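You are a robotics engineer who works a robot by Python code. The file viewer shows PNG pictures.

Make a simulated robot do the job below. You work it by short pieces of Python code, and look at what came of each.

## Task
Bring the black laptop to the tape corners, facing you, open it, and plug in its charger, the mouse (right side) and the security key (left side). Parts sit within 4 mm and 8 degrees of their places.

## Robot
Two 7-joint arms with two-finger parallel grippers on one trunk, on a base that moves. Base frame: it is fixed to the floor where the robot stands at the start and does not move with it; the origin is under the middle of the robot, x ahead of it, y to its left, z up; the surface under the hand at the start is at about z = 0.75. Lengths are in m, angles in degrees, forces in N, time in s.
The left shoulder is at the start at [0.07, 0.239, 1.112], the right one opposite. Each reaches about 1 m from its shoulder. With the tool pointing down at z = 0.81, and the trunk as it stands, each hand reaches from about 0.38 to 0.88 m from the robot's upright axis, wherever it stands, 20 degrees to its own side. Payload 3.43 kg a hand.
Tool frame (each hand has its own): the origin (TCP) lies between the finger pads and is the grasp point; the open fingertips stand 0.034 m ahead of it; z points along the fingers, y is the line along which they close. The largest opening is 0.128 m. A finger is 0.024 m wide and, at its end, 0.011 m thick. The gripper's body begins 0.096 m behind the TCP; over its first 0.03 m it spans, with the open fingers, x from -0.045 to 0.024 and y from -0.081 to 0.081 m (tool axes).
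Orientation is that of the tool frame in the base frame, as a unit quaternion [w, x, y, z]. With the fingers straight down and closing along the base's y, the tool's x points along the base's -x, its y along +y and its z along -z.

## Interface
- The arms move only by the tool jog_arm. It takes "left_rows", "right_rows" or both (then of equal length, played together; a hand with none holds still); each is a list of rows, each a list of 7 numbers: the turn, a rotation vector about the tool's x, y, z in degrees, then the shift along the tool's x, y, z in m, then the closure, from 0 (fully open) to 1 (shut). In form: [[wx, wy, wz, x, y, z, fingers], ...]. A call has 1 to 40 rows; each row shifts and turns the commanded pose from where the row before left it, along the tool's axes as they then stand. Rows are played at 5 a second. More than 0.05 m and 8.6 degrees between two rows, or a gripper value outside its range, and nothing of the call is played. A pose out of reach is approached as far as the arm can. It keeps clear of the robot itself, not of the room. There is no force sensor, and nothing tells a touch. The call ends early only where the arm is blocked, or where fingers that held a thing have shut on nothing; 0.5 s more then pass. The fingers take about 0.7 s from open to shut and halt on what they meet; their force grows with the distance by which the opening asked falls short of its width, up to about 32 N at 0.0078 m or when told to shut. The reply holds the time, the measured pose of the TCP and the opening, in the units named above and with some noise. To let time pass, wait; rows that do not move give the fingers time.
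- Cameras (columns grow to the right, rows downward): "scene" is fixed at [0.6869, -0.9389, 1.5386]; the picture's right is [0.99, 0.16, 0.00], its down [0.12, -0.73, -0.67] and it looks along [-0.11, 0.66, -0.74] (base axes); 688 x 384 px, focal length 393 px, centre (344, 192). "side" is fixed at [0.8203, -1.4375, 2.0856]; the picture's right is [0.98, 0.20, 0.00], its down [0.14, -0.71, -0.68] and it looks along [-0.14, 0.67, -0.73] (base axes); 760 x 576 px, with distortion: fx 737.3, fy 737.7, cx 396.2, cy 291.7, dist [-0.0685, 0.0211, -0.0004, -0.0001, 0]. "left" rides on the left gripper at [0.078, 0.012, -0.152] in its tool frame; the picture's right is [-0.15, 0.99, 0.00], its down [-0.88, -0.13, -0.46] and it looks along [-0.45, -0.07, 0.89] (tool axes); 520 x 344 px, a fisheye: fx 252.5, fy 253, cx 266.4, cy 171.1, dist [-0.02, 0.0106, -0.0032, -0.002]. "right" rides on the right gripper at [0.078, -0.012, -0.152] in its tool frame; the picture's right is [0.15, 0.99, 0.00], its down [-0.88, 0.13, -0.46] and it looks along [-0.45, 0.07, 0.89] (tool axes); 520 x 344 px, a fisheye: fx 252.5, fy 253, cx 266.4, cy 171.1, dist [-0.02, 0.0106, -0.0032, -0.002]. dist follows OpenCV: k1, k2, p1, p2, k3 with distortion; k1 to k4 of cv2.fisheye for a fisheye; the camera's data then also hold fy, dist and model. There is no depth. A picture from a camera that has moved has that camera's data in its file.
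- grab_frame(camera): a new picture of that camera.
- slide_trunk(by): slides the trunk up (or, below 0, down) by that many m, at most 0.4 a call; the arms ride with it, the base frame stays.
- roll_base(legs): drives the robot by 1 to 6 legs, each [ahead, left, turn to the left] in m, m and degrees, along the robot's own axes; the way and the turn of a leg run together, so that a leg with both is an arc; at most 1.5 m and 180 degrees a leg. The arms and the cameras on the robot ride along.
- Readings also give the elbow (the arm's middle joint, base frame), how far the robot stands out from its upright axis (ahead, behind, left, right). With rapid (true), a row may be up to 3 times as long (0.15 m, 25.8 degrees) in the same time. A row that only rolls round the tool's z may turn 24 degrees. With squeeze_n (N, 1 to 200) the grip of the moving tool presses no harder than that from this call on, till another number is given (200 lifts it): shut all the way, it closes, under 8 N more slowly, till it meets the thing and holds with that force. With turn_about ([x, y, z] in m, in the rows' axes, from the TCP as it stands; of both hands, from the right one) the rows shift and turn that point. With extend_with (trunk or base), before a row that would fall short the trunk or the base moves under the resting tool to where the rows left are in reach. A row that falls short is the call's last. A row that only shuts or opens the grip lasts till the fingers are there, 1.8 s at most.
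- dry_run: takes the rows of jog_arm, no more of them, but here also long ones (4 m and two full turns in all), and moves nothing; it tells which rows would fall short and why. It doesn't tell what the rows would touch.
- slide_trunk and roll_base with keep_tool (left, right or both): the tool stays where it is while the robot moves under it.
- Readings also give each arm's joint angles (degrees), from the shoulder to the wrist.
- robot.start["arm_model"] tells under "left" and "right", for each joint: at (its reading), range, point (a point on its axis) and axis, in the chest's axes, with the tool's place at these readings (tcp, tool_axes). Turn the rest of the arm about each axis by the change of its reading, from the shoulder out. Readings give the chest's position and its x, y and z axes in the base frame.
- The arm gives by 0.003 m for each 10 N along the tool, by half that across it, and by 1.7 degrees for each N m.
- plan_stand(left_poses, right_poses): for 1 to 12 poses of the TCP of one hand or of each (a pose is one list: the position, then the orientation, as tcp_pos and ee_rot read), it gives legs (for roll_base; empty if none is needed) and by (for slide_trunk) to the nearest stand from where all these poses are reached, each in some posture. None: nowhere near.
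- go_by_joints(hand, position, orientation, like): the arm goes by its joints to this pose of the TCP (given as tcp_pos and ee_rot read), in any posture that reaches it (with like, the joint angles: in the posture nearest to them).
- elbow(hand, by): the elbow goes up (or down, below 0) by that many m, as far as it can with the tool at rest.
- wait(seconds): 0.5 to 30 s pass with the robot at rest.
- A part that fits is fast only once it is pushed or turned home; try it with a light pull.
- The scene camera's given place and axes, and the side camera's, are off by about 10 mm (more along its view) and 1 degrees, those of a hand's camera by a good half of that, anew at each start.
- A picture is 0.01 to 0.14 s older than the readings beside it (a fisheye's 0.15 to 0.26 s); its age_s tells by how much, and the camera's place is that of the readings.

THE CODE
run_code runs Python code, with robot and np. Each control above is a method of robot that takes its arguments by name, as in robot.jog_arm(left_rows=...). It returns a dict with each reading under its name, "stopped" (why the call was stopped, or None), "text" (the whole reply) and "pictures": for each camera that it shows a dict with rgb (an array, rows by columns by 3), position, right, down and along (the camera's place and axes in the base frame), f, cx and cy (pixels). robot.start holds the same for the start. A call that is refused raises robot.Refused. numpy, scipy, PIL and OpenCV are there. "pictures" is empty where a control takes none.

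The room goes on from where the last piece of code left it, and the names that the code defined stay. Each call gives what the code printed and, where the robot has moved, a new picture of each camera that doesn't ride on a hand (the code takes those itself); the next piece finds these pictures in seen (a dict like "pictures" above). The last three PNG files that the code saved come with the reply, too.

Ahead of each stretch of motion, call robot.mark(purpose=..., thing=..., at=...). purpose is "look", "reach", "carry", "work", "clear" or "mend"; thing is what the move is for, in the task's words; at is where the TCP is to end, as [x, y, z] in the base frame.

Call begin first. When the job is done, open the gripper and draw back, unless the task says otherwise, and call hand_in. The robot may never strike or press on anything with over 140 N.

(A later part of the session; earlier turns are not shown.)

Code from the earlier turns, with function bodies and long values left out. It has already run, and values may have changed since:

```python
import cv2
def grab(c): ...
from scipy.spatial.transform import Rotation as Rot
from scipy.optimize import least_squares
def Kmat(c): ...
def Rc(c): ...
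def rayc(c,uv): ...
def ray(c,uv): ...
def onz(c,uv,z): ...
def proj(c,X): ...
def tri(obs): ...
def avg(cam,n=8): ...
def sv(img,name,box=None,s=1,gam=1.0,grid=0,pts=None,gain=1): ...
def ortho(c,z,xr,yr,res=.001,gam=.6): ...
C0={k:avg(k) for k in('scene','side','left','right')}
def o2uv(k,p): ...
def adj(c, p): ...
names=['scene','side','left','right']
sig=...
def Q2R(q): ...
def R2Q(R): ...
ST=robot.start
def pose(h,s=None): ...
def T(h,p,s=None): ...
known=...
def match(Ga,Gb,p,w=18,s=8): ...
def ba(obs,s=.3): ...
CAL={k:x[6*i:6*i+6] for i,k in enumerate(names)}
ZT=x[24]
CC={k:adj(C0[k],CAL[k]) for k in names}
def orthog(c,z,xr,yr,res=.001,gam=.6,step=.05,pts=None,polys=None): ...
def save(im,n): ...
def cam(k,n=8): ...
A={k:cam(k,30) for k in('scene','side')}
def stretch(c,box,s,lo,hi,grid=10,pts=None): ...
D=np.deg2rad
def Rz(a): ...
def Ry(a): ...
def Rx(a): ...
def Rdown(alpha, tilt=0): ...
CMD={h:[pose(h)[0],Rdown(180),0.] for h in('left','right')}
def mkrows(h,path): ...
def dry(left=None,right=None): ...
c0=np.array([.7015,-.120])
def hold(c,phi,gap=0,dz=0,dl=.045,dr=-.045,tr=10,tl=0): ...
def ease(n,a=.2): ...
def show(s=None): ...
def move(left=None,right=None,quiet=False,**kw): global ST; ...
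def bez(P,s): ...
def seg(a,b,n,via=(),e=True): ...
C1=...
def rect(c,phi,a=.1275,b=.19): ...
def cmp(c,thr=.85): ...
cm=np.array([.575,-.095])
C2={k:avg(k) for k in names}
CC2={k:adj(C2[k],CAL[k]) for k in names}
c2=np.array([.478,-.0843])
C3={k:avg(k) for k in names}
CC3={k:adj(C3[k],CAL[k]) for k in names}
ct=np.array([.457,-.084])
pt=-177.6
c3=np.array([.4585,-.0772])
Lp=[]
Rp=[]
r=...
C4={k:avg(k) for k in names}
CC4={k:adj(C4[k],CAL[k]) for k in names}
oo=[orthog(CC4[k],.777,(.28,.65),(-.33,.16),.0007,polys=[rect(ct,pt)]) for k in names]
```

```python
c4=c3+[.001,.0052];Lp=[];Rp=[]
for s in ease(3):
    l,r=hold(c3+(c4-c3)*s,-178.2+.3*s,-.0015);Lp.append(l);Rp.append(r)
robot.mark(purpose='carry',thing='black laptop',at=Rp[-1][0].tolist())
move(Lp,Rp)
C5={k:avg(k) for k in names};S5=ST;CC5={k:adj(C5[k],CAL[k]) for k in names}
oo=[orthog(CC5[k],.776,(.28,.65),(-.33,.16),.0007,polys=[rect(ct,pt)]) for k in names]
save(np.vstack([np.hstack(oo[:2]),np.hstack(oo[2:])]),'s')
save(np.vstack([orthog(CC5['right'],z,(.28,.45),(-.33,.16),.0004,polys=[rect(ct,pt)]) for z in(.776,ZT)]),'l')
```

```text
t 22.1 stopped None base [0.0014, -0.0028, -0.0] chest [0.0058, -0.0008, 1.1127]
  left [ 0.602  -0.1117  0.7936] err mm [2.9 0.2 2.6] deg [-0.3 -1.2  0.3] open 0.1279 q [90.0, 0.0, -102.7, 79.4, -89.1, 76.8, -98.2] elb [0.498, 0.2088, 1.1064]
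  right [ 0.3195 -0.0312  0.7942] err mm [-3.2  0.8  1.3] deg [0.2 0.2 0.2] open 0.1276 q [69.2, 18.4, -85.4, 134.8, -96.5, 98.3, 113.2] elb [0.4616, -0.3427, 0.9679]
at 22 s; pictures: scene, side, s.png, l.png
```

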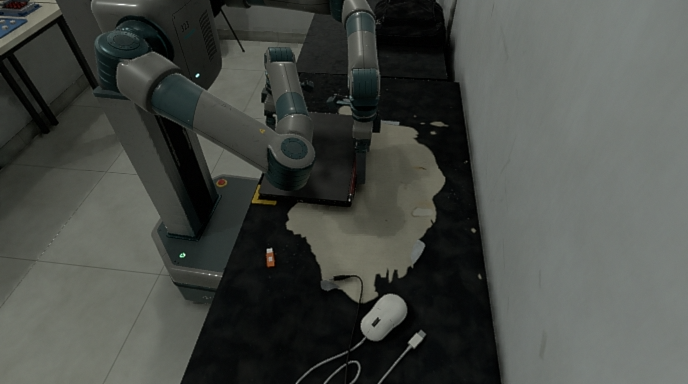

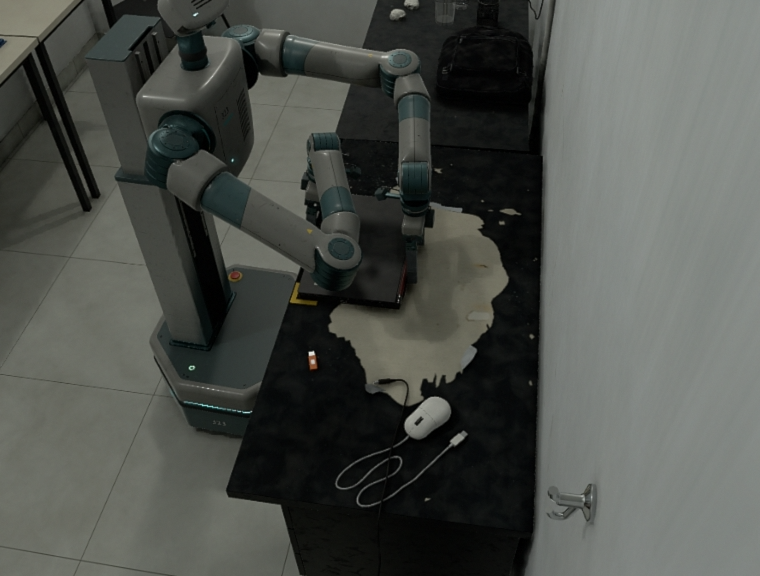

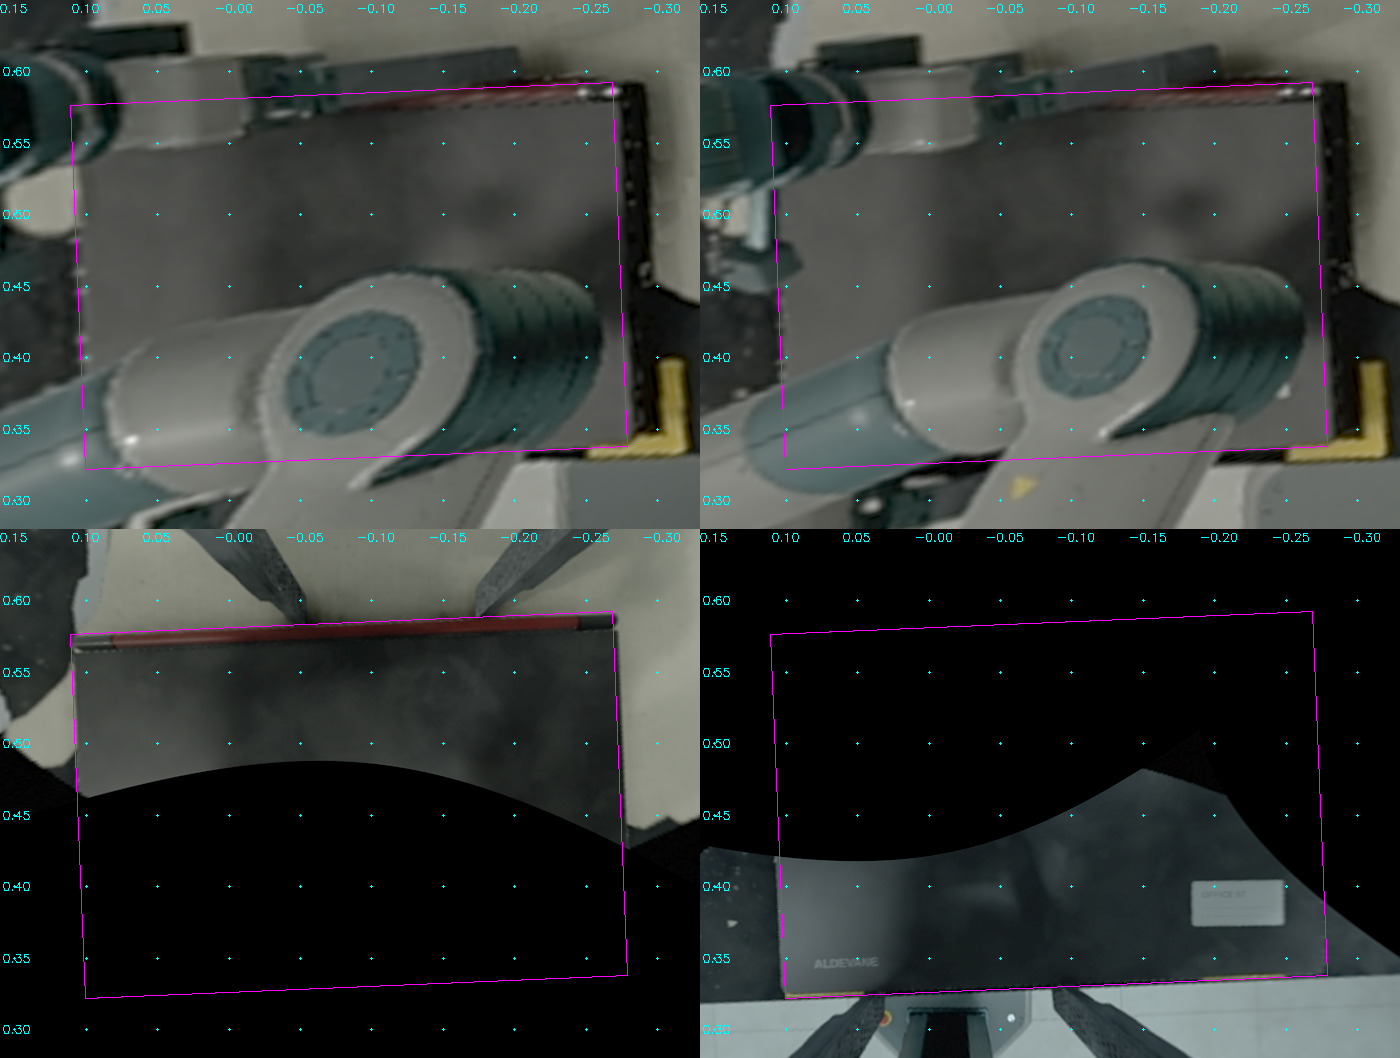

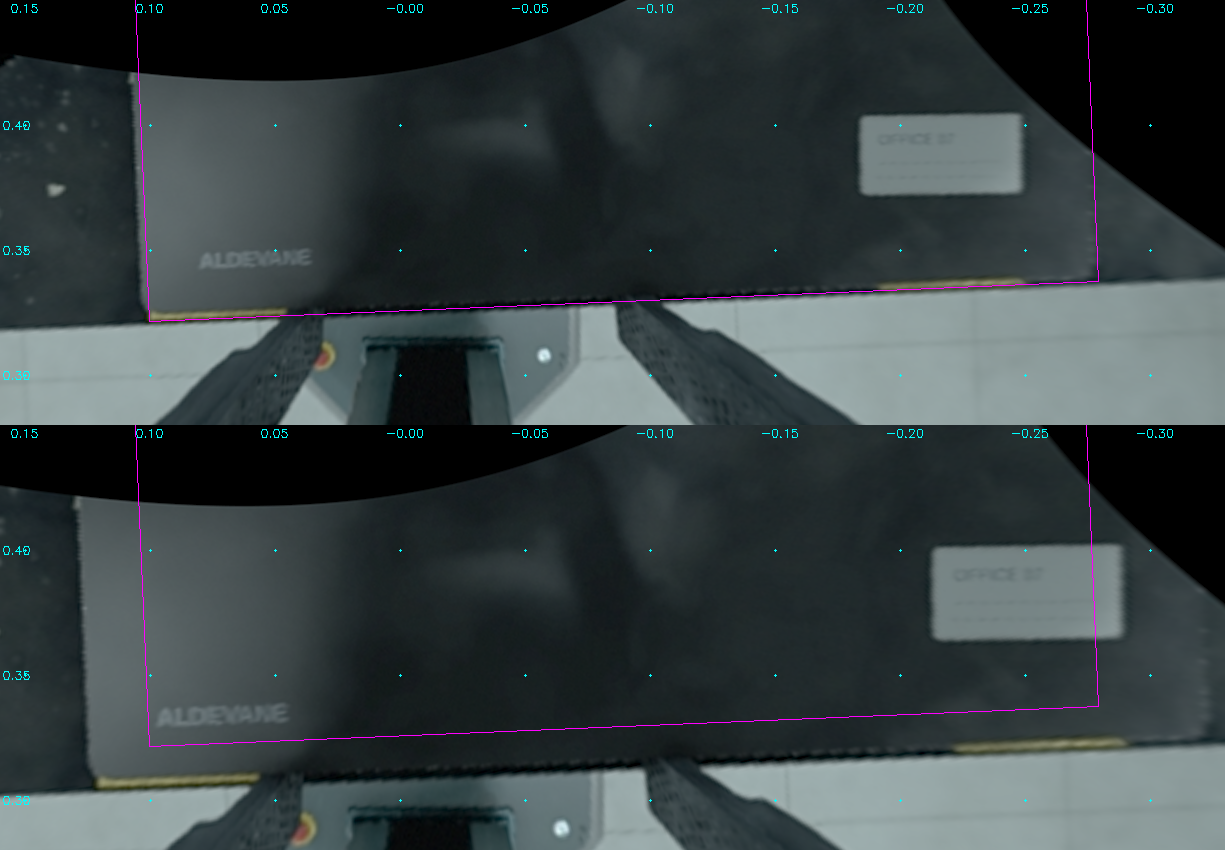

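```python
save(np.vstack([stretch(C2['scene'],(300,178,425,204),10,-3,35),stretch(C2['side'],(350,276,475,304),10,-3,35),stretch(C3['scene'],(245,188,370,212),10,-3,35),stretch(C3['side'],(290,290,415,314),10,-3,35)]),'r')
save(np.vstack([stretch(C4['scene'],(245,188,370,212),10,-3,35),stretch(C4['side'],(290,288,415,312),10,-3,35),stretch(C5['scene'],(245,188,370,212),10,-3,35),stretch(C5['side'],(290,288,415,312),10,-3,35)]),'s')
print(C2['side']['rgb'][284:298,392:424].mean(2).round().astype(int))
```

```text
[[40 40 39 39 39 38 37 37 36 39 37 43 35 33 35 33 33 35 35 34 35 35 34 35 35 35 35 34 34 33 34 33]
 [41 40 38 39 39 38 38 38 37 42 39 41 34 32 34 34 35 36 35 35 34 34 35 35 35 34 35 34 34 34 34 32]
 [30 31 34 36 37 38 39 38 39 40 37 39 32 28 30 35 36 35 35 34 35 35 35 35 35 35 34 34 33 33 33 32]
 [ 6 10 14 17 19 20 22 23 26 36 37 37 32 27 29 37 36 34 35 34 35 36 36 36 35 34 34 34 33 32 31 30]
 [ 1  1  1  8  9  4  2  2  8 29 36 36 32 27 25 22 18 22 27 30 32 34 35 36 36 34 33 33 33 33 32 31]
 [ 2  2  1  3  3  1  0  0  4 27 36 36 32 28 25 13  3  4  7  9 10 10 11 14 17 22 25 27 30 31 31 32]
 [ 2  2  2  2  2  3  2  2  6 30 37 35 31 28 28 14  0  0  3  7  3  1  2  2  1  3  4  5  6  6  7 12]
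 [ 2  1  2  2  2  2  2  2  6 28 35 35 30 29 31 15  1  0  1  2  1  1  2  2  1  3  6  6  2  3  2  2]
 [18 15 14 11  6  4  4  3  5 26 35 33 30 28 29 15  2  0  1  2  1  2  2  2  2  2  2  3  2  2  2  2]
 [40 37 34 31 30 26 25 23 22 30 37 34 31 29 28 14  1  1  1  1  1  2  2  2  2  2  2  2  2  3  2  2]
 [45 44 40 42 44 43 41 38 35 35 38 34 32 29 25 12  4  4  4  2  1  2  2  3  2  2  2  2  2  2  2  2]
 [50 49 45 46 46 43 42 39 37 36 39 33 31 29 25 10  5  5  6  6  7  6  6  9  4  4  4  3  3  4  2  1]
 [54 53 49 49 47 46 46 42 41 38 39 33 30 28 19  6  6  6  9 12 12 10  9  9  8  7  8 10 10 10 11 12]
 [62 60 57 54 50 50 51 48 44 39 40 32 29 26 17  7  7  7 10 14 13 12 11 10 10  9 11 13 12 12 11 12]]
at 22 s; pictures: r.png, s.png
```

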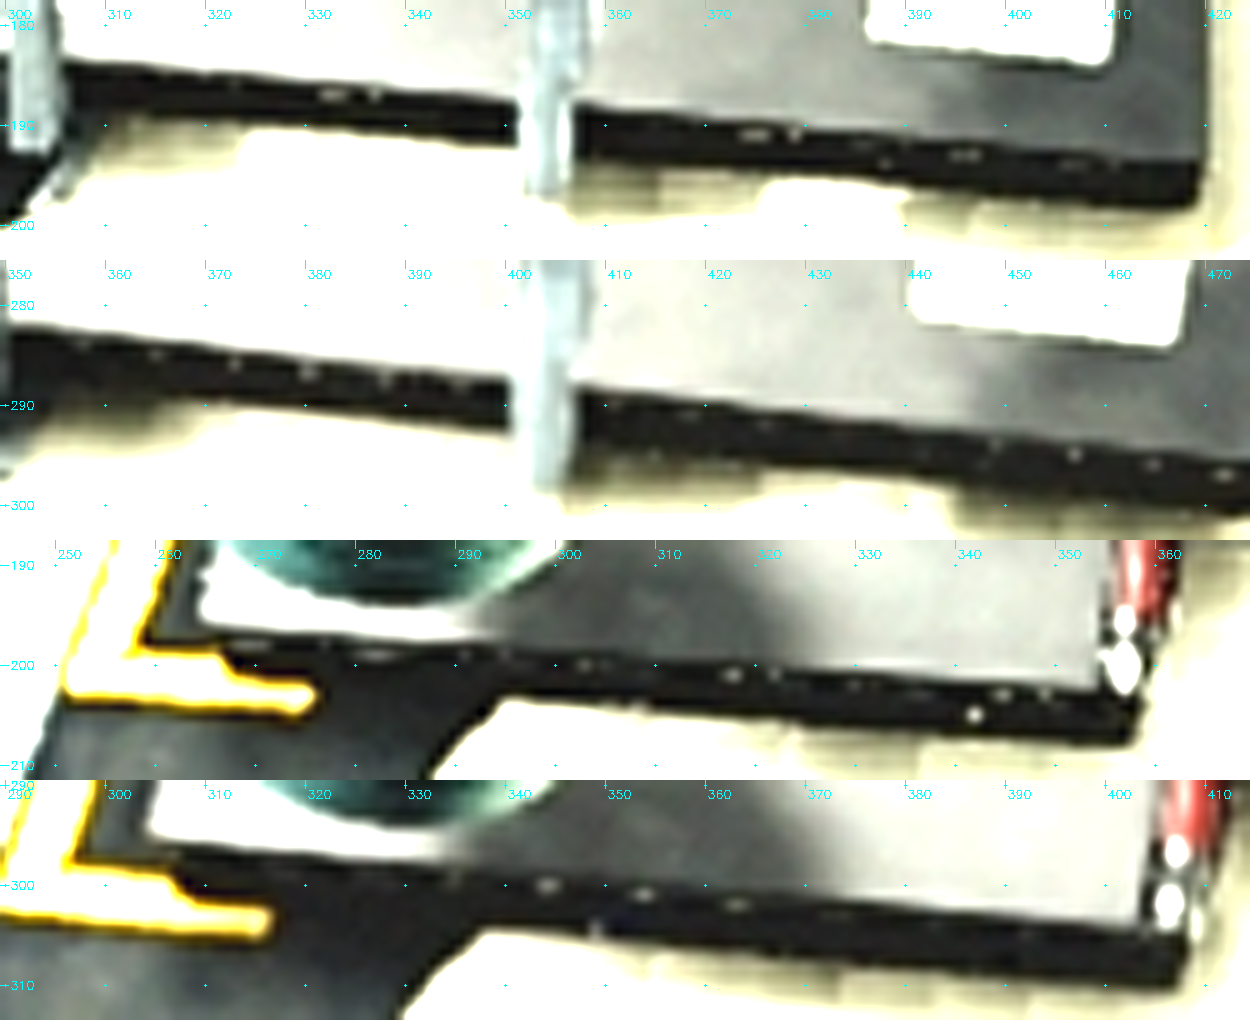

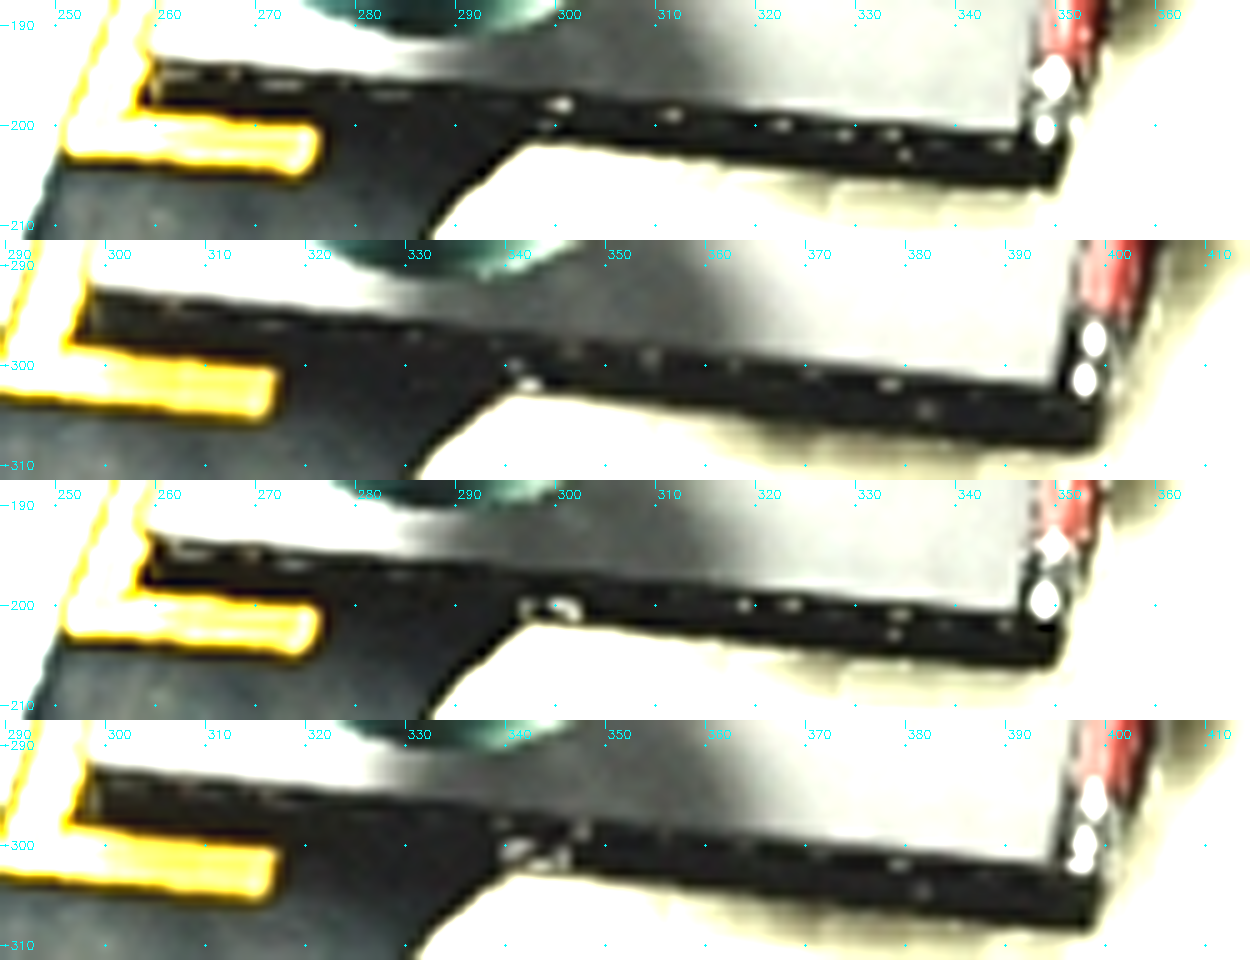

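```python
xr=(.27,.95);yr=(-.82,.40)
def gray(im): return cv2.cvtColor(im,cv2.COLOR_RGB2GRAY).astype(np.float32)
A0={k:adj(A[k],np.zeros(6)) for k in A}
for k in A0:
    for q in('position','right','down','along'): A0[k][q]=C0[k][q]
def w2o(p): return np.array([(yr[1]-p[1])*1e3,(xr[1]-p[0])*1e3])
def o2w(p): return np.array([xr[1]-p[1]*.001,yr[1]-p[0]*.001,ZT])
VIEWS=[('side',A0['side']),('side',C5['side']),('scene',A0['scene']),('scene',C5['scene'])]+[(k,C[k]) for C in(C0,C1,C2,C3,C5) for k in('left','right')]
def feats(g,excl):
    m=np.zeros(g.shape,np.uint8);cv2.fillPoly(m,[np.array([w2o(p) for p in[(.3,.36),(.89,.38),(.93,-.76),(.345,-.78)]]).astype(int)],255)
    for e in excl: cv2.fillPoly(m,[np.array([w2o(p) for p in e]).astype(int)],0)
    return cv2.goodFeaturesToTrack(cv2.GaussianBlur(g,(0,0),1.5),80,.02,18,mask=m,blockSize=11).reshape(-1,2)
box=lambda a,b,c,d:[(a,c),(a,d),(b,d),(b,c)]
ex=[box(.39,.47,-.53,-.41),box(.54,.83,-.82,-.45),box(.38,.48,.22,.4)]
g0=gray(ortho(adj(A0['side'],CAL['side']),ZT,xr,yr));g1=gray(ortho(CC5['side'],ZT,xr,yr))
FE=[(0,p) for p in feats(g0,ex+[rect(c0+[0,.012],13.6,.15,.225)])]+[(1,p) for p in feats(g1,ex+[box(.2,.64,-.9,.5),box(.2,.68,0,.5),box(.2,1,.13,.5),box(.2,1,-.9,-.33),box(.88,1,-.9,.5)])]
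REF={0:(g0,adj(A0['side'],CAL['side'])),1:(g1,CC5['side'])}
FX=np.array([o2w(p) for _,p in FE]);ZT0=ZT
def observe(k,c,thr=.93):
    cc=adj(c,CAL[k]);g=gray(ortho(cc,ZT0,xr,yr))
    if k in('left','right'): g=cv2.GaussianBlur(g,(0,0),1.)
    out={}
    for j,(ri,p) in enumerate(FE):
        q,sc=match(REF[ri][0],g,p,w=13,s=10)
        if q is not None and sc>thr: out[j]=proj(cc,np.r_[o2w(q)[:2],ZT0])
    return out
OB=[observe(k,c) for k,c in VIEWS];print(len(FE),[(k,len(o)) for (k,_),o in zip(VIEWS,OB)])
from scipy.sparse import lil_matrix
def fullba(sr=.001,stt=.0004,pr=True):
    hv=[i for i,(k,_) in enumerate(VIEWS) if k in('left','right')];nF=len(FE)
    def res(x,det=False):
        z=x[24];X=np.c_[x[25:25+2*nF].reshape(-1,2),np.full(nF,z)];pv=x[25+2*nF:].reshape(-1,6)
        r=[x[:24]/np.concatenate([sig[k] for k in names]),(X[:,:2]-FX[:,:2]).ravel()/.05,(pv/np.r_[[sr]*3,[stt]*3]).ravel()]
        cal={k:x[6*i:6*i+6] for i,k in enumerate(names)}
        for i,((k,c),o) in enumerate(zip(VIEWS,OB)):
            if not o: continue
            cc=adj(c,cal[k]+(pv[hv.index(i)] if i in hv else 0))
            e=(proj(cc,X[list(o)])-np.array(list(o.values()))).ravel();r.append(e/(.5 if i in hv else .15))
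            if det: print(i,k,len(o),'rms',round(float(np.sqrt((e**2).mean())),2),np.round(pv[hv.index(i)]*1e3,1) if i in hv else '')
        c0s={k:adj(C0[k],cal[k]) for k in names}
        for k,XX,uv in known: r.append((proj(c0s[k],XX)-uv)/(.5 if k in('scene','side') else 1))
        return np.concatenate(r)
    x0=np.r_[np.concatenate([CAL[k] for k in names]),ZT,FX[:,:2].ravel(),np.zeros(6*len(hv))]
    so=least_squares(res,x0,x_scale=.003,loss='soft_l1',max_nfev=25);x=so.x
    if pr: e=res(x,True);print(x[:24].reshape(4,6),x[24],so.cost,np.round(e[-28:],1))
    return x
import time; t0=time.time(); xb=fullba(); print(time.time()-t0)
```

```text
104 [('side', 87), ('side', 56), ('scene', 69), ('scene', 49), ('left', 60), ('right', 47), ('left', 38), ('right', 10), ('left', 24), ('right', 12), ('left', 11), ('right', 3), ('left', 20), ('right', 0)]
0 side 87 rms 0.34 
1 side 56 rms 0.2 
2 scene 69 rms 0.16 
3 scene 49 rms 0.1 
4 left 60 rms 0.52 [ 0.1  1.   0.1  0.3 -0.1 -0.1]
5 right 47 rms 0.56 [ 1.8  0.   0.7  0.1 -0.3  0. ]
6 left 38 rms 0.39 [-0.9 -0.7  1.8 -0.1  1.  -0.7]
7 right 10 rms 0.2 [-0.1 -3.   0.2 -0.4  0.   0.1]
8 left 24 rms 1.36 [ 0.3  2.8 -3.7  0.3 -0.2  0.4]
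9 right 12 rms 2.13 [-1.7  1.6 -1.3  1.   1.8 -0.4]
10 left 11 rms 1.32 [ 0.9  0.4 -0.9  0.4 -0.4 -0.1]
11 right 3 rms 0.96 [ 0.2  1.2 -0.   0.9 -0.2  0.2]
12 left 20 rms 1.15 [-0.2 -1.3  1.2 -0.3  0.1  0.3]
[[ 0.0179 -0.0062  0.0036  0.0039  0.0089 -0.0174]
 [-0.003   0.0002  0.0135 -0.0003 -0.0011  0.0025]
 [-0.0008  0.0145  0.0046  0.0028 -0.0002 -0.0049]
 [ 0.0069 -0.0067 -0.0105  0.0038 -0.0004  0.0069]] 0.7485889187090208 413.94437405227995 [-0.3  1.3 -0.6  1.4 -0.1 -0.4  0.1 -0.  -0.4 -0.4 -0.1 -0.2 -0.7 -0.4  0.3  0.8 -2.7 -0.3 -1.9  1.1 -0.8 -0.9 -1.2  1.4 -1.1 -1.2 -2.5  1.7]
3.5955913066864014
at 22 s; pictures: none, as the robot has not moved
```

```python
xb=fullba(.003,.0015)
print('table behind',onz(CC['side'],[(38,42),(0,80),(72,0)],.75),onz(CC['side'],[(88,210),(97,196)],0),onz(CC['scene'],[(0,62),(60,15)],.75))
def clone(): return {h:[v[0].copy(),v[1].copy(),v[2]] for h,v in CMD.items()}
Rt=Rz(2.4)
def LP(a,b,z): return np.r_[ct+Rt[:2,:2]@[a,b],z]   # laptop frame: a to the back, b to the left
def Rlid(th): return Rt@Ry(-(90-th))@Rdown(90)
print(Rlid(10))
OPN=.04;gl=1-OPN/.128
def lidpose(tip,th): 
    R=Rlid(th);return (np.array(tip)-R@np.array([0,-OPN/2,.034]),R,gl)
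def arc(beta,r,th,b=-.03): return lidpose(LP(.1215-r*np.cos(D(beta)),b,.769+r*np.sin(D(beta))),th)
for back in(.2,.26):
    o=np.array([back,0,0])
    ps=[lidpose(LP(-.17,-.03,.766),12),arc(0,.245,12),arc(50,.24,25),arc(110,.24,50)]
    print(back,robot.plan_stand(right_poses=[[*(p[0]+o),*R2Q(p[1])] for p in ps])['text'])
    Rp=[(CMD['right'][0]+[0,0,.05],CMD['right'][1],0),(CMD['right'][0]+o*.7+[0,-.05,.05],Rdown(60),0),(ps[0][0]+o,Rlid(50),0)]+[(p[0]+o,p[1],0) for p in ps]
    Lp=[(CMD['left'][0]+[0,0,.08],CMD['left'][1],0)]+[(np.array([.62,.3,.87]),Rdown(-150),0)]*6
    dry(Lp,Rp)
```

```text
0 side 87 rms 0.34 
1 side 56 rms 0.2 
2 scene 69 rms 0.16 
3 scene 49 rms 0.11 
4 left 60 rms 0.52 [-0.5  1.8  0.6  0.7 -0.6 -0.5]
5 right 47 rms 0.56 [ 3.4  0.3  1.5  0.9 -0.7  0. ]
6 left 38 rms 0.39 [-0.3  0.2  3.   0.7  1.  -1.1]
7 right 10 rms 0.18 [ 0.  -2.1  0.   0.  -0.2  0.3]
8 left 24 rms 1.38 [ 0.2  4.9 -4.8  0.4 -0.8  0.1]
9 right 12 rms 2.1 [-3.1  2.2 -2.9  1.9  1.1 -0.7]
10 left 11 rms 1.15 [ 2.4 -0.9 -1.1  2.3 -0.3 -0.3]
11 right 3 rms 0.73 [ 0.9  1.5 -0.3  2.8 -0.5  0.7]
12 left 20 rms 1.09 [-0.5 -0.3  2.2 -0.2 -0.2  0.1]
[[ 0.0168 -0.0058  0.0031  0.0035  0.0083 -0.018 ]
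 [-0.0042  0.0005  0.013  -0.0008 -0.0028  0.0012]
 [-0.0011  0.0135  0.0041  0.0023 -0.0002 -0.0041]
 [ 0.0046 -0.0077 -0.0107  0.0032 -0.0008  0.0072]] 0.7480889122580806 380.9157153022297 [-0.1  1.  -0.5  1.1  0.1 -0.6  0.3 -0.3 -0.3 -0.6 -0.  -0.4 -0.1 -0.6  0.8  0.7 -1.5 -0.4 -0.8  1.   0.1 -1.1 -0.4  1.3  0.  -1.3 -1.5  1.6]
table behind [[-0.9942  0.7952  0.75  ]
 [-0.9875  0.5254  0.75  ]
 [-1.0382  1.1383  0.75  ]] [[-0.9881  0.7022  0.    ]
 [-0.9932  0.7983  0.    ]] [[-0.9389  0.2714  0.75  ]
 [-0.9969  0.7243  0.75  ]]
[[-0.0419  0.1735  0.9839]
 [ 0.9991  0.0073  0.0412]
 [ 0.      0.9848 -0.1736]]
0.2 legs: [[0.0, 0.075, 0.0]]
by: 0.0
right hand would fall short: row 3, 4, 5, 6 (row 3: joint 4 at its end (1 is at the shoulder); short by 0.013 m and 10.0 degrees; another posture of the arm reaches the last pose; with extend_with the robot looks for a place from which the rows are in reach)
0.26 legs: [[0.075, 0.075, 0.0]]
by: 0.1
right hand would fall short: row 4, 5, 6 (row 4: joint 3, 5 at its end (1 is at the shoulder); short by 0.002 m and 23.0 degrees; another posture of the arm reaches the last pose; with extend_with the robot looks for a place from which the rows are in reach)
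at 22 s; pictures: scene, side
```

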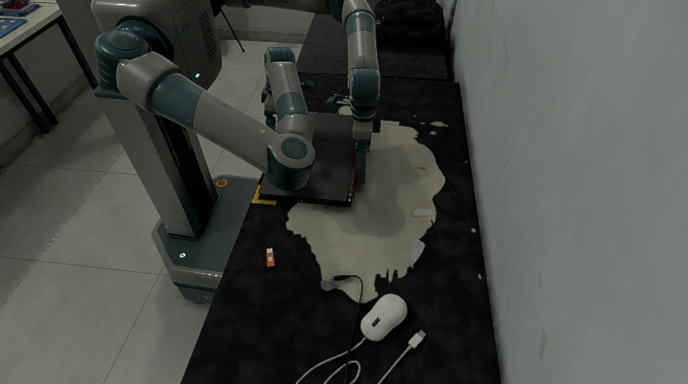

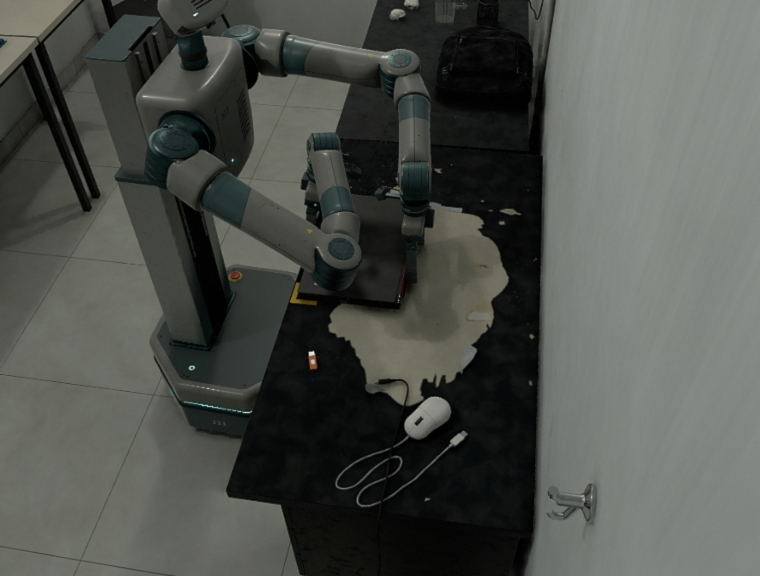

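```python
CAL={k:(CAL[k]+xb[6*i:6*i+6])/2 for i,k in enumerate(names)};ZT=.7493
AM=robot.start['arm_model']
def fk(h,q):
    m=AM[h];R=np.eye(3);t=np.zeros(3);pts=[];axs=[]
    for i in range(7):
        p=np.array(m['point'][i]);a=np.array(m['axis'][i]);a=a/np.linalg.norm(a)
        pts.append(R@p+t);axs.append(R@a)
        Ri=cv2.Rodrigues(a*D(q[i]-m['at'][i]))[0];t=t+R@(p-Ri@p);R=R@Ri
    return R@np.array(m['tcp'])+t,R@np.array(m['tool_axes']).T,np.array(pts),np.array(axs)
def ik(h,p,R,q0,chest,w=.15,hd=0):
    rg=np.array(AM[h]['range']);mid=rg.mean(1);hw=(rg[:,1]-rg[:,0])/2;B=Rz(hd)
    def f(q):
        a,b,_,_=fk(h,q)
        return np.r_[(B@a+chest-p)*200,Rot.from_matrix(B@b@R.T).as_rotvec()*50,w*((q-mid)/hw)**4*5,(q-q0)*.002]
    s=least_squares(f,np.clip(q0,rg[:,0]+.1,rg[:,1]-.1),bounds=(rg[:,0],rg[:,1]))
    return s.x,np.linalg.norm(s.fun[:6])
print(fk('right',ST['right_joint angles'])[0]+ST['chest position'],ST['right_tcp_pos'])
for ch in([-.25,0,1.112],[-.33,0,1.112],[-.25,0,1.25],[-.3,-.15,1.112],[-.3,-.15,1.25],[-.25,.1,1.2]):
    print(ch);q=np.array(ST['right_joint angles']);ch=np.array(ch)
    ps=[(np.array([.28,-.08,.84]),Rdown(50)),lidpose(LP(-.17,-.03,.79),55),lidpose(LP(-.17,-.03,.78),30),lidpose(LP(-.17,-.03,.766),15),arc(0,.245,15),arc(50,.24,25),arc(110,.24,40)]
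    for p in ps:
        q,e=ik('right',p[0],p[1],q,ch);print('  ',np.round(q),round(e,2),np.round(fk('right',q)[2][3]+ch,2))
```

```text
[ 0.3178 -0.029   0.7986] [0.3195, -0.0312, 0.7942]
[-0.25, 0, 1.112]
   [  94.   27. -101.  111.  -90.   80.   34.] 0.0 [ 0.21 -0.41  1.14]
   [  90.   34. -108.  135. -137.   85.   15.] 0.02 [ 0.19 -0.45  1.11]
   [ 102.    9. -147.  141. -164.   99.   61.] 1.65 [ 0.24 -0.28  1.18]
   [  94.    3. -147.  137. -164.  115.   65.] 8.34 [ 0.25 -0.24  1.12]
   [  96.    3. -147.  131. -164.  110.   63.] 8.08 [ 0.25 -0.24  1.13]
   [ 103.   33. -112.  130. -156.   85.   17.] 0.02 [ 0.18 -0.45  1.19]
   [ 100.   19.  -98.   70. -121.   58.  -30.] 0.0 [ 0.23 -0.35  1.18]
[-0.33, 0, 1.112]
   [  93.   24. -101.   95.  -88.   80.   21.] 0.0 [ 0.14 -0.38  1.13]
   [  88.   34. -104.  122. -135.   78.    3.] 0.01 [ 0.11 -0.45  1.1 ]
   [ 106.   12. -147.  130. -164.   83.   56.] 1.72 [ 0.15 -0.31  1.21]
   [  98.    5. -147.  127. -164.  104.   61.] 8.67 [ 0.16 -0.25  1.14]
   [ 100.    6. -147.  120. -164.   95.   59.] 8.66 [ 0.16 -0.26  1.16]
   [ 100.   33. -108.  116. -155.   74.    9.] 0.02 [ 0.11 -0.44  1.17]
   [  96.    7.  -94.   38. -111.   50.  -52.] 0.0 [ 0.16 -0.26  1.16]
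[-0.25, 0, 1.25]
   [  77.   26. -101.  106. -105.   77.   32.] 0.0 [ 0.2  -0.4   1.16]
   [  71.   34. -110.  125. -156.   81.   13.] 0.02 [ 0.17 -0.45  1.12]
   [  85.    6. -147.  125. -164.   99.   59.] 8.02 [ 0.24 -0.26  1.19]
   [  77.    0. -147.  117. -164.  114.   63.] 14.88 [ 0.23 -0.22  1.13]
   [  80.    1. -147.  113. -164.  107.   61.] 14.53 [ 0.23 -0.23  1.15]
   [ 110.   11. -147.  124. -164.   79.   55.] 2.03 [ 0.22 -0.31  1.37]
   [  91.   19. -105.   70. -131.   50.  -19.] 0.01 [ 0.23 -0.35  1.25]
[-0.3, -0.15, 1.112]
   [  93.    6. -100.   88.  -86.   80.   31.] 0.0 [ 0.2  -0.4   1.13]
   [  95.   11. -110.  115. -129.   80.   20.] 0.01 [ 0.19 -0.44  1.14]
   [  96.    0. -129.  122. -154.   95.   48.] 0.02 [ 0.19 -0.36  1.14]
   [  93.  -10. -142.  119. -163.  108.   61.] 0.04 [ 0.19 -0.3   1.11]
   [  94.   -7. -142.  114. -164.  100.   58.] 0.04 [ 0.19 -0.31  1.12]
   [ 108.    9. -116.  110. -146.   80.   26.] 0.01 [ 0.18 -0.43  1.23]
   [  97.   -8.  -96.   30. -114.   54.  -44.] 0.02 [ 0.18 -0.29  1.16]
[-0.3, -0.15, 1.25]
   [  78.    5. -100.   82. -100.   77.   29.] 0.0 [ 0.19 -0.39  1.16]
   [  79.   10. -115.  106. -144.   77.   20.] 0.01 [ 0.18 -0.44  1.16]
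   [  83.   -4. -140.  108. -164.   91.   53.] 0.04 [ 0.19 -0.33  1.17]
   [  78.  -13. -147.  101. -164.  104.   60.] 5.24 [ 0.17 -0.28  1.14]
   [  80.  -12. -147.   96. -164.   96.   59.] 5.2 [ 0.17 -0.28  1.15]
   [  96.    5. -125.  105. -159.   80.   34.] 0.02 [ 0.19 -0.4   1.28]
   [  87.   -8. -101.   30. -121.   45.  -36.] 0.02 [ 0.18 -0.29  1.22]
[-0.25, 0.1, 1.2]
   [  82.   40. -100.  113. -101.   79.   24.] 0.0 [ 0.16 -0.39  1.15]
   [  65.   52.  -94.  132. -153.   79.   -4.] 0.02 [ 0.08 -0.45  1.08]
   [  -8.  -23.   20.  134. -164.   66. -126.] 2.65 [-0.21  0.02  0.8 ]
   [ -19.  -13.   10.  127. -158.   36. -121.] 0.04 [-0.29 -0.05  0.79]
   [ -12.  -13.   10.  123. -161.   38. -120.] 0.04 [-0.24 -0.04  0.79]
   [  76.   51.  -90.  129. -164.   76.   -4.] 3.98 [ 0.1  -0.45  1.13]
   [  91.   30.  -96.   74. -128.   51.  -32.] 0.0 [ 0.2  -0.32  1.21]
at 22 s; pictures: none, as the robot has not moved
```

```python
o=np.array([.27,.2,0])
ps=[(np.array([.30,-.04,.83]),Rdown(2,-10)),lidpose(LP(-.17,-.02,.79),55),lidpose(LP(-.17,-.02,.78),30),lidpose(LP(-.15,-.02,.766),15),arc(0,.245,15,-.02),arc(50,.24,22,-.02),arc(110,.24,30,-.02)]
Rp=[(CMD['right'][0]+[0,0,.05],CMD['right'][1],0)]*2+[(p[0]+o,p[1],0) for p in ps]
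Lp=[(CMD['left'][0]+[0,0,.08],CMD['left'][1],0)]+[(LP(0.03,.35,.82)+o,Rdown(-177.6),0)]*8
r=dry(Lp,Rp)
if 'every row' in r['text']:
    c5=c4+[.0005,.002];Lp=[];Rp=[]
    for c_,gap,dz in[(c5,-.0015,0),(c5,-.0015,0),(c5,.003,0),(c5,.009,.003)]:
        l,r=hold(c_,-177.8,gap,dz);Lp.append(l);Rp.append(r)
    lh=(LP(0.03,.35,.82),Rdown(-177.6),0)
    Lp+=seg(Lp[-1],lh,17,via=[Lp[-1][0]+[.03,0,.1],LP(.15,.25,.87)])
    Rp+=seg(Rp[-1],(np.array([.295,-.035,.835]),Rdown(2,-10),0),6)
    robot.mark(purpose='clear',thing='black laptop',at=lh[0].tolist())
    move(Lp,Rp)
    C6={k:avg(k) for k in names};S6=ST;CC6={k:adj(C6[k],CAL[k]) for k in names}
    save(np.vstack([sv(C6[k],None,None,2,.6) for k in('left','right')]),'l')
```

```text
every row is in reach
t 27.5 stopped None base [0.0014, -0.0027, -0.0] chest [0.0041, 0.0009, 1.1101]
  left [0.4696 0.2683 0.8199] err mm [-2.7  1.4 -0.1] deg [-0.1 -0.2  0. ] open 0.1279 q [96.4, 55.3, -107.8, 128.5, -95.3, 77.9, -104.3] elb [0.3403, 0.5731, 1.1321]
  right [ 0.2932 -0.0333  0.8371] err mm [-1.8  1.7  2.1] deg [ 0.2 -0.1  0.1] open 0.1278 q [76.1, 16.8, -85.2, 140.1, -89.7, 95.5, 121.1] elb [0.4794, -0.3339, 1.0128]
at 28 s; pictures: scene, side, l.png
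```

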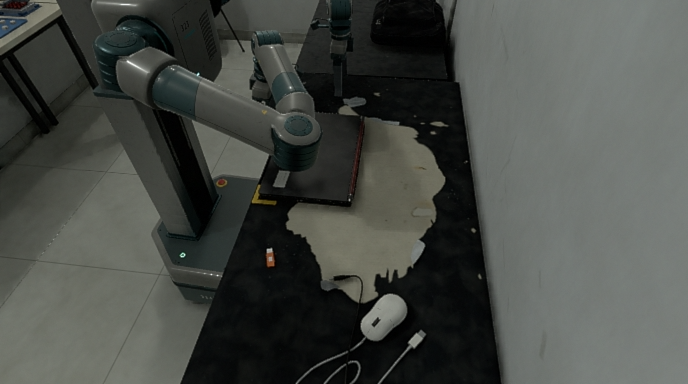

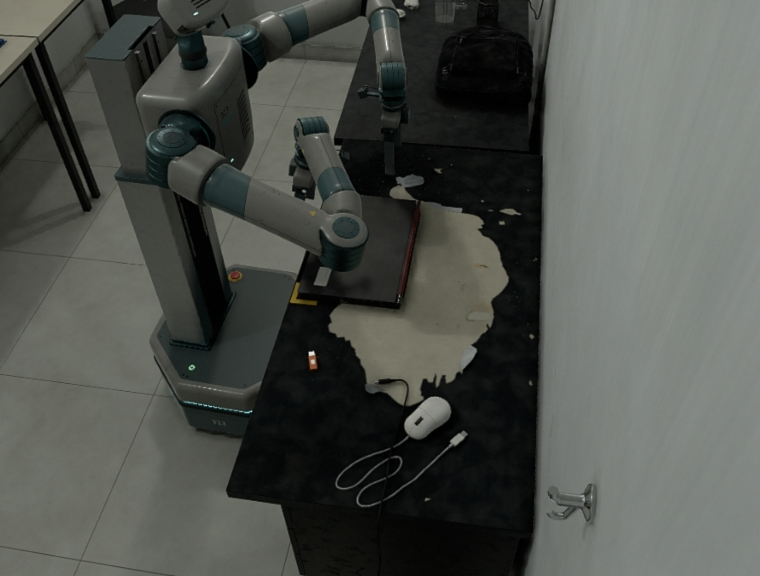

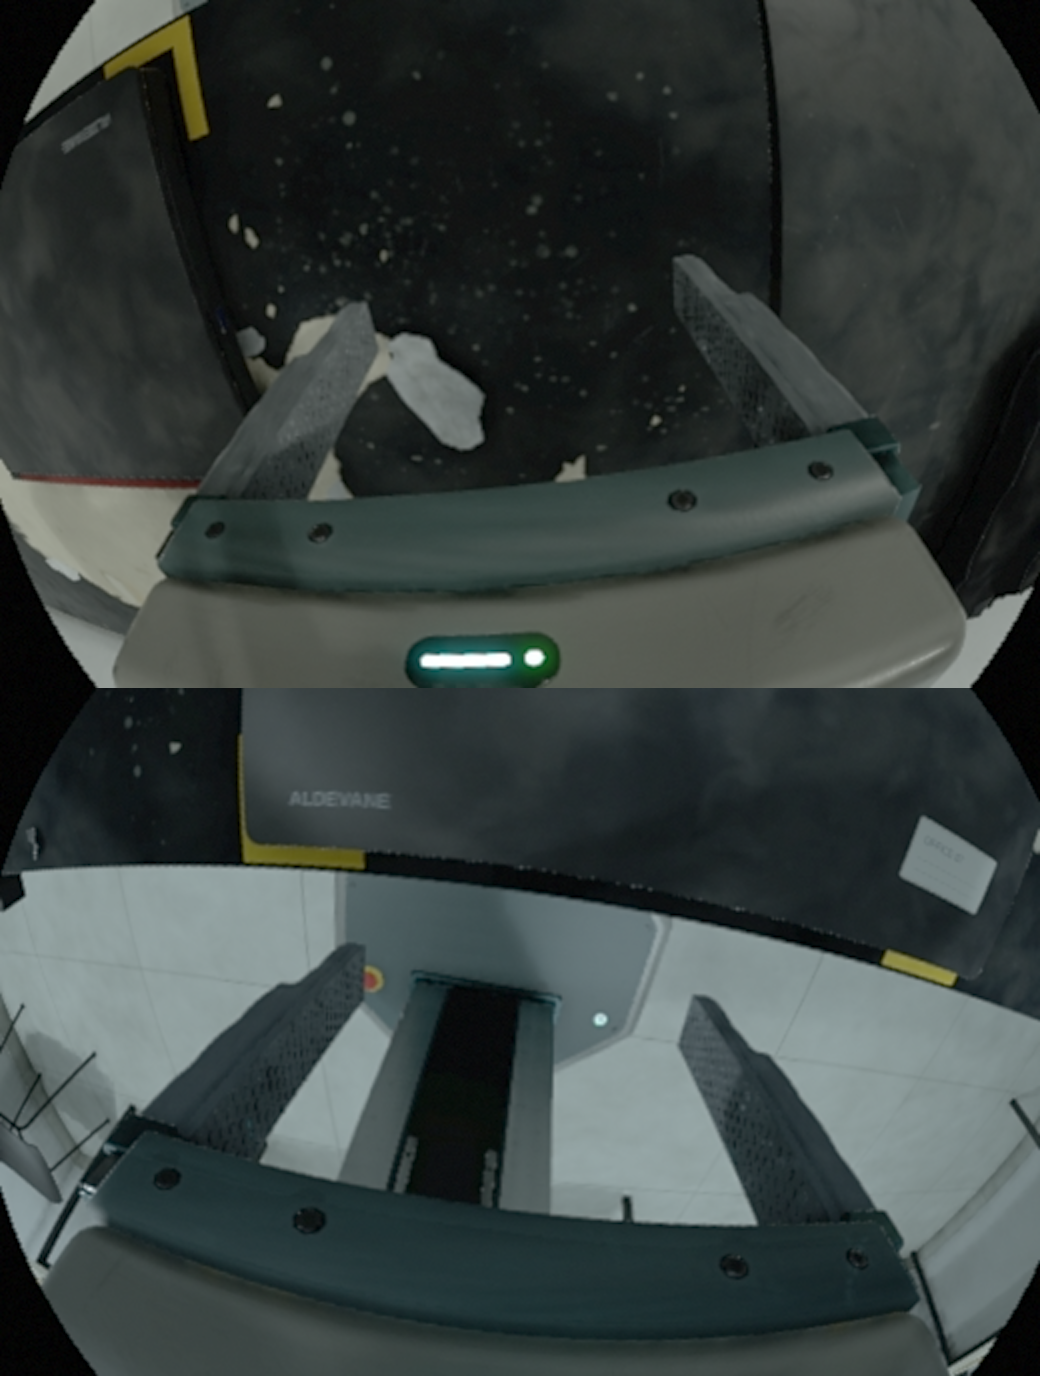

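```python
print(onz(CC6['right'],[(313,255),(454,282),(520,238),(507,207),(47,183)],0))
cl=cam('left',20)
save(np.hstack([sv(cl,None,(45,0,115,90),9,.5,10,gain=2.5),sv(cl,None,(80,120,150,210),9,.5,10,gain=3.5)]),'l')
```

```text
[[-0.9419 -0.5521  0.    ]
 [-1.3642 -2.4065  0.    ]
 [-0.616  -2.9667  0.    ]
 [-0.2581 -2.077   0.    ]
 [-0.7811  1.4603 -0.    ]]
at 28 s; pictures: l.png
```

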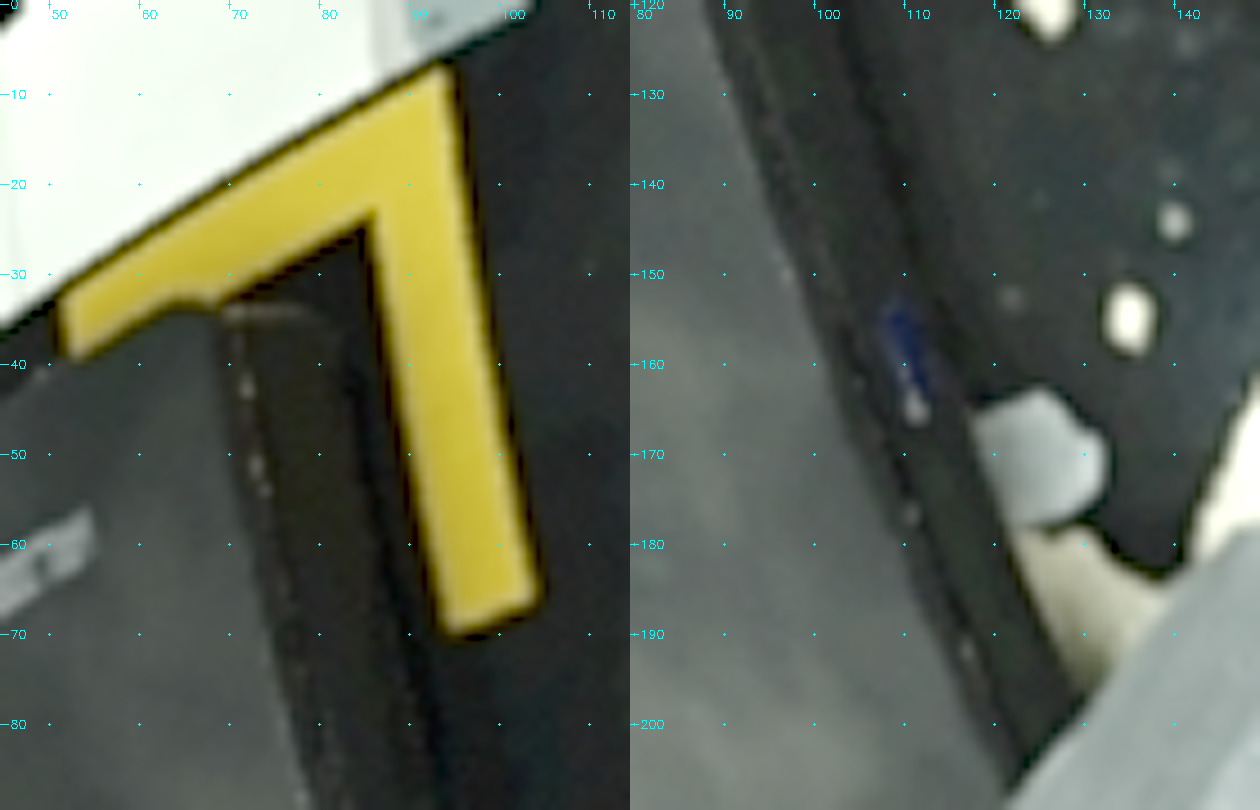

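```python
C6['left']=avg('left',20)
pre=lidpose(LP(-.155,-.02,.768),15)
robot.mark(purpose='reach',thing='laptop lid',at=pre[0].tolist())
ST=robot.roll_base(legs=[[-.27,-.2,0]],keep_tool='both');print(ST['text']);show()
```

```text
time_s: 34.9
left_tcp_pos: [0.4626, 0.2782, 0.8204]
left_ee_rot: [0.001, -0.027, 1.0, -0.002]
left_opening: 0.1279
left_joint angles: [91.6, 43.4, -103.6, 57.2, -82.3, 79.8, -164.6]
left_elbow: [0.1262, 0.3161, 1.1128]
right_tcp_pos: [0.2896, -0.0273, 0.8373]
right_ee_rot: [0.002, 0.996, 0.023, -0.088]
right_opening: 0.1278
right_joint angles: [81.8, -7.2, -83.9, 69.6, -90.6, 96.3, 74.9]
right_elbow: [0.2178, -0.3476, 1.0585]
trunk travel left (down, up): [-0.592, 0.348]
robot x, y, heading: [-0.2726, -0.2016, 0.6]
stands out: [0.786, 0.299, 0.589, 0.304]
chest position: [-0.2662, -0.1982, 1.1113]
chest axes: [[0.9999, 0.0117, -0.0048], [-0.0117, 0.9999, -0.0021], [0.0048, 0.0022, 1.0]]
t 34.9 stopped None base [-0.2726, -0.2016, 0.6] chest [-0.2662, -0.1982, 1.1113]
  left [0.4626 0.2782 0.8204] err mm [-9.7 11.3  0.4] deg [-0.2 -0.1  0.7] open 0.1279 q [91.6, 43.4, -103.6, 57.2, -82.3, 79.8, -164.6] elb [0.1262, 0.3161, 1.1128]
  right [ 0.2896 -0.0273  0.8373] err mm [-5.4  7.7  2.3] deg [-0.   0.1  0.6] open 0.1278 q [81.8, -7.2, -83.9, 69.6, -90.6, 96.3, 74.9] elb [0.2178, -0.3476, 1.0585]
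at 35 s; pictures: scene, side
```

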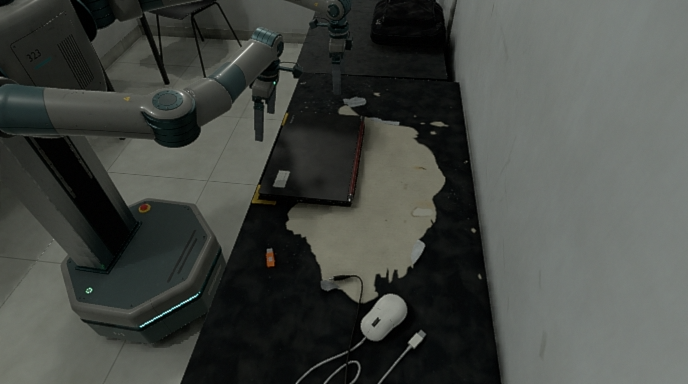

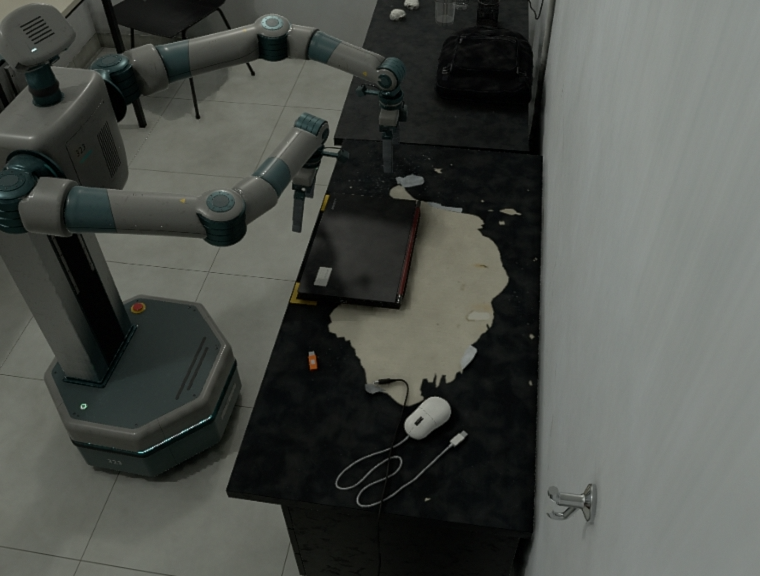

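```python
def sync(*hs):
    for h in hs or('left','right'):
        p,R=pose(h);CMD[h]=[p,R,CMD[h][2]]
sync()
def corners(ps,h=None):
    p,R,g=ps;o=(1-g)*.064
    return np.array([p+R@[x,s*y,.034] for s in(-1,1) for x in(-.012,.012) for y in(o,o+.011)])
Rp=seg(CMD['right'],pre,20,via=[[.27,-.08,.83]])
Rp=[(p,R,min(gl,gl*(i+1)/8)) for i,(p,R,g) in enumerate(Rp)]
for p in Rp[::2]: c=corners(p);print(c[c[:,0].argmax()],c[:,2].min())
r=dry(None,Rp)
if 'every row' in r['text']:
    move(None,Rp)
    C7={k:avg(k,12) for k in names};S7=ST;CC7={k:adj(C7[k],CAL[k]) for k in names}
    sv(C7['right'],'r',None,2,.55)
    sv(C7['right'],'l',(170,70,330,230),6,.55,10,gain=1.6)
    oo=[orthog(CC7[k],.775,(.28,.65),(-.33,.16),.0007,polys=[rect(ct,pt)]) for k in names[:2]]
    save(np.hstack(oo),'s')
```

```text
[ 0.3001 -0.0982  0.8025] 0.8006689122997468
[ 0.3057 -0.0953  0.8061] 0.7960351061740893
[ 0.3118 -0.0949  0.8106] 0.7893518450804746
[ 0.3143 -0.0928  0.8127] 0.7838697890850064
[ 0.3163 -0.0943  0.8143] 0.7792720833368391
[ 0.3192 -0.0979  0.8175] 0.7733903772406568
[ 0.3206 -0.0996  0.8196] 0.7682427037704654
[ 0.3203 -0.0998  0.8204] 0.7638041718669059
[ 0.3182 -0.099   0.8194] 0.75996683579606
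[ 0.3166 -0.1221  0.8174] 0.7577945926966898
every row is in reach
t 39.5 stopped None base [-0.2726, -0.2016, 0.6] chest [-0.2664, -0.198, 1.1113]
  left [0.4629 0.2783 0.8202] err mm [ 0.3  0.1 -0.2] deg [0. 0. 0.] open 0.1279 q [91.6, 43.3, -103.6, 57.0, -82.3, 79.8, -164.7] elb [0.1262, 0.3161, 1.1128]
  right [ 0.2766 -0.1116  0.7955] err mm [ 1.3  0.  -0.6] deg [-0.2 -0.1 -0. ] open 0.0399 q [93.6, -18.0, -139.9, 115.0, -154.6, 108.9, 62.3] elb [0.2001, -0.2796, 1.1137]
at 39 s; pictures: scene, side, r.png, l.png, s.png
```

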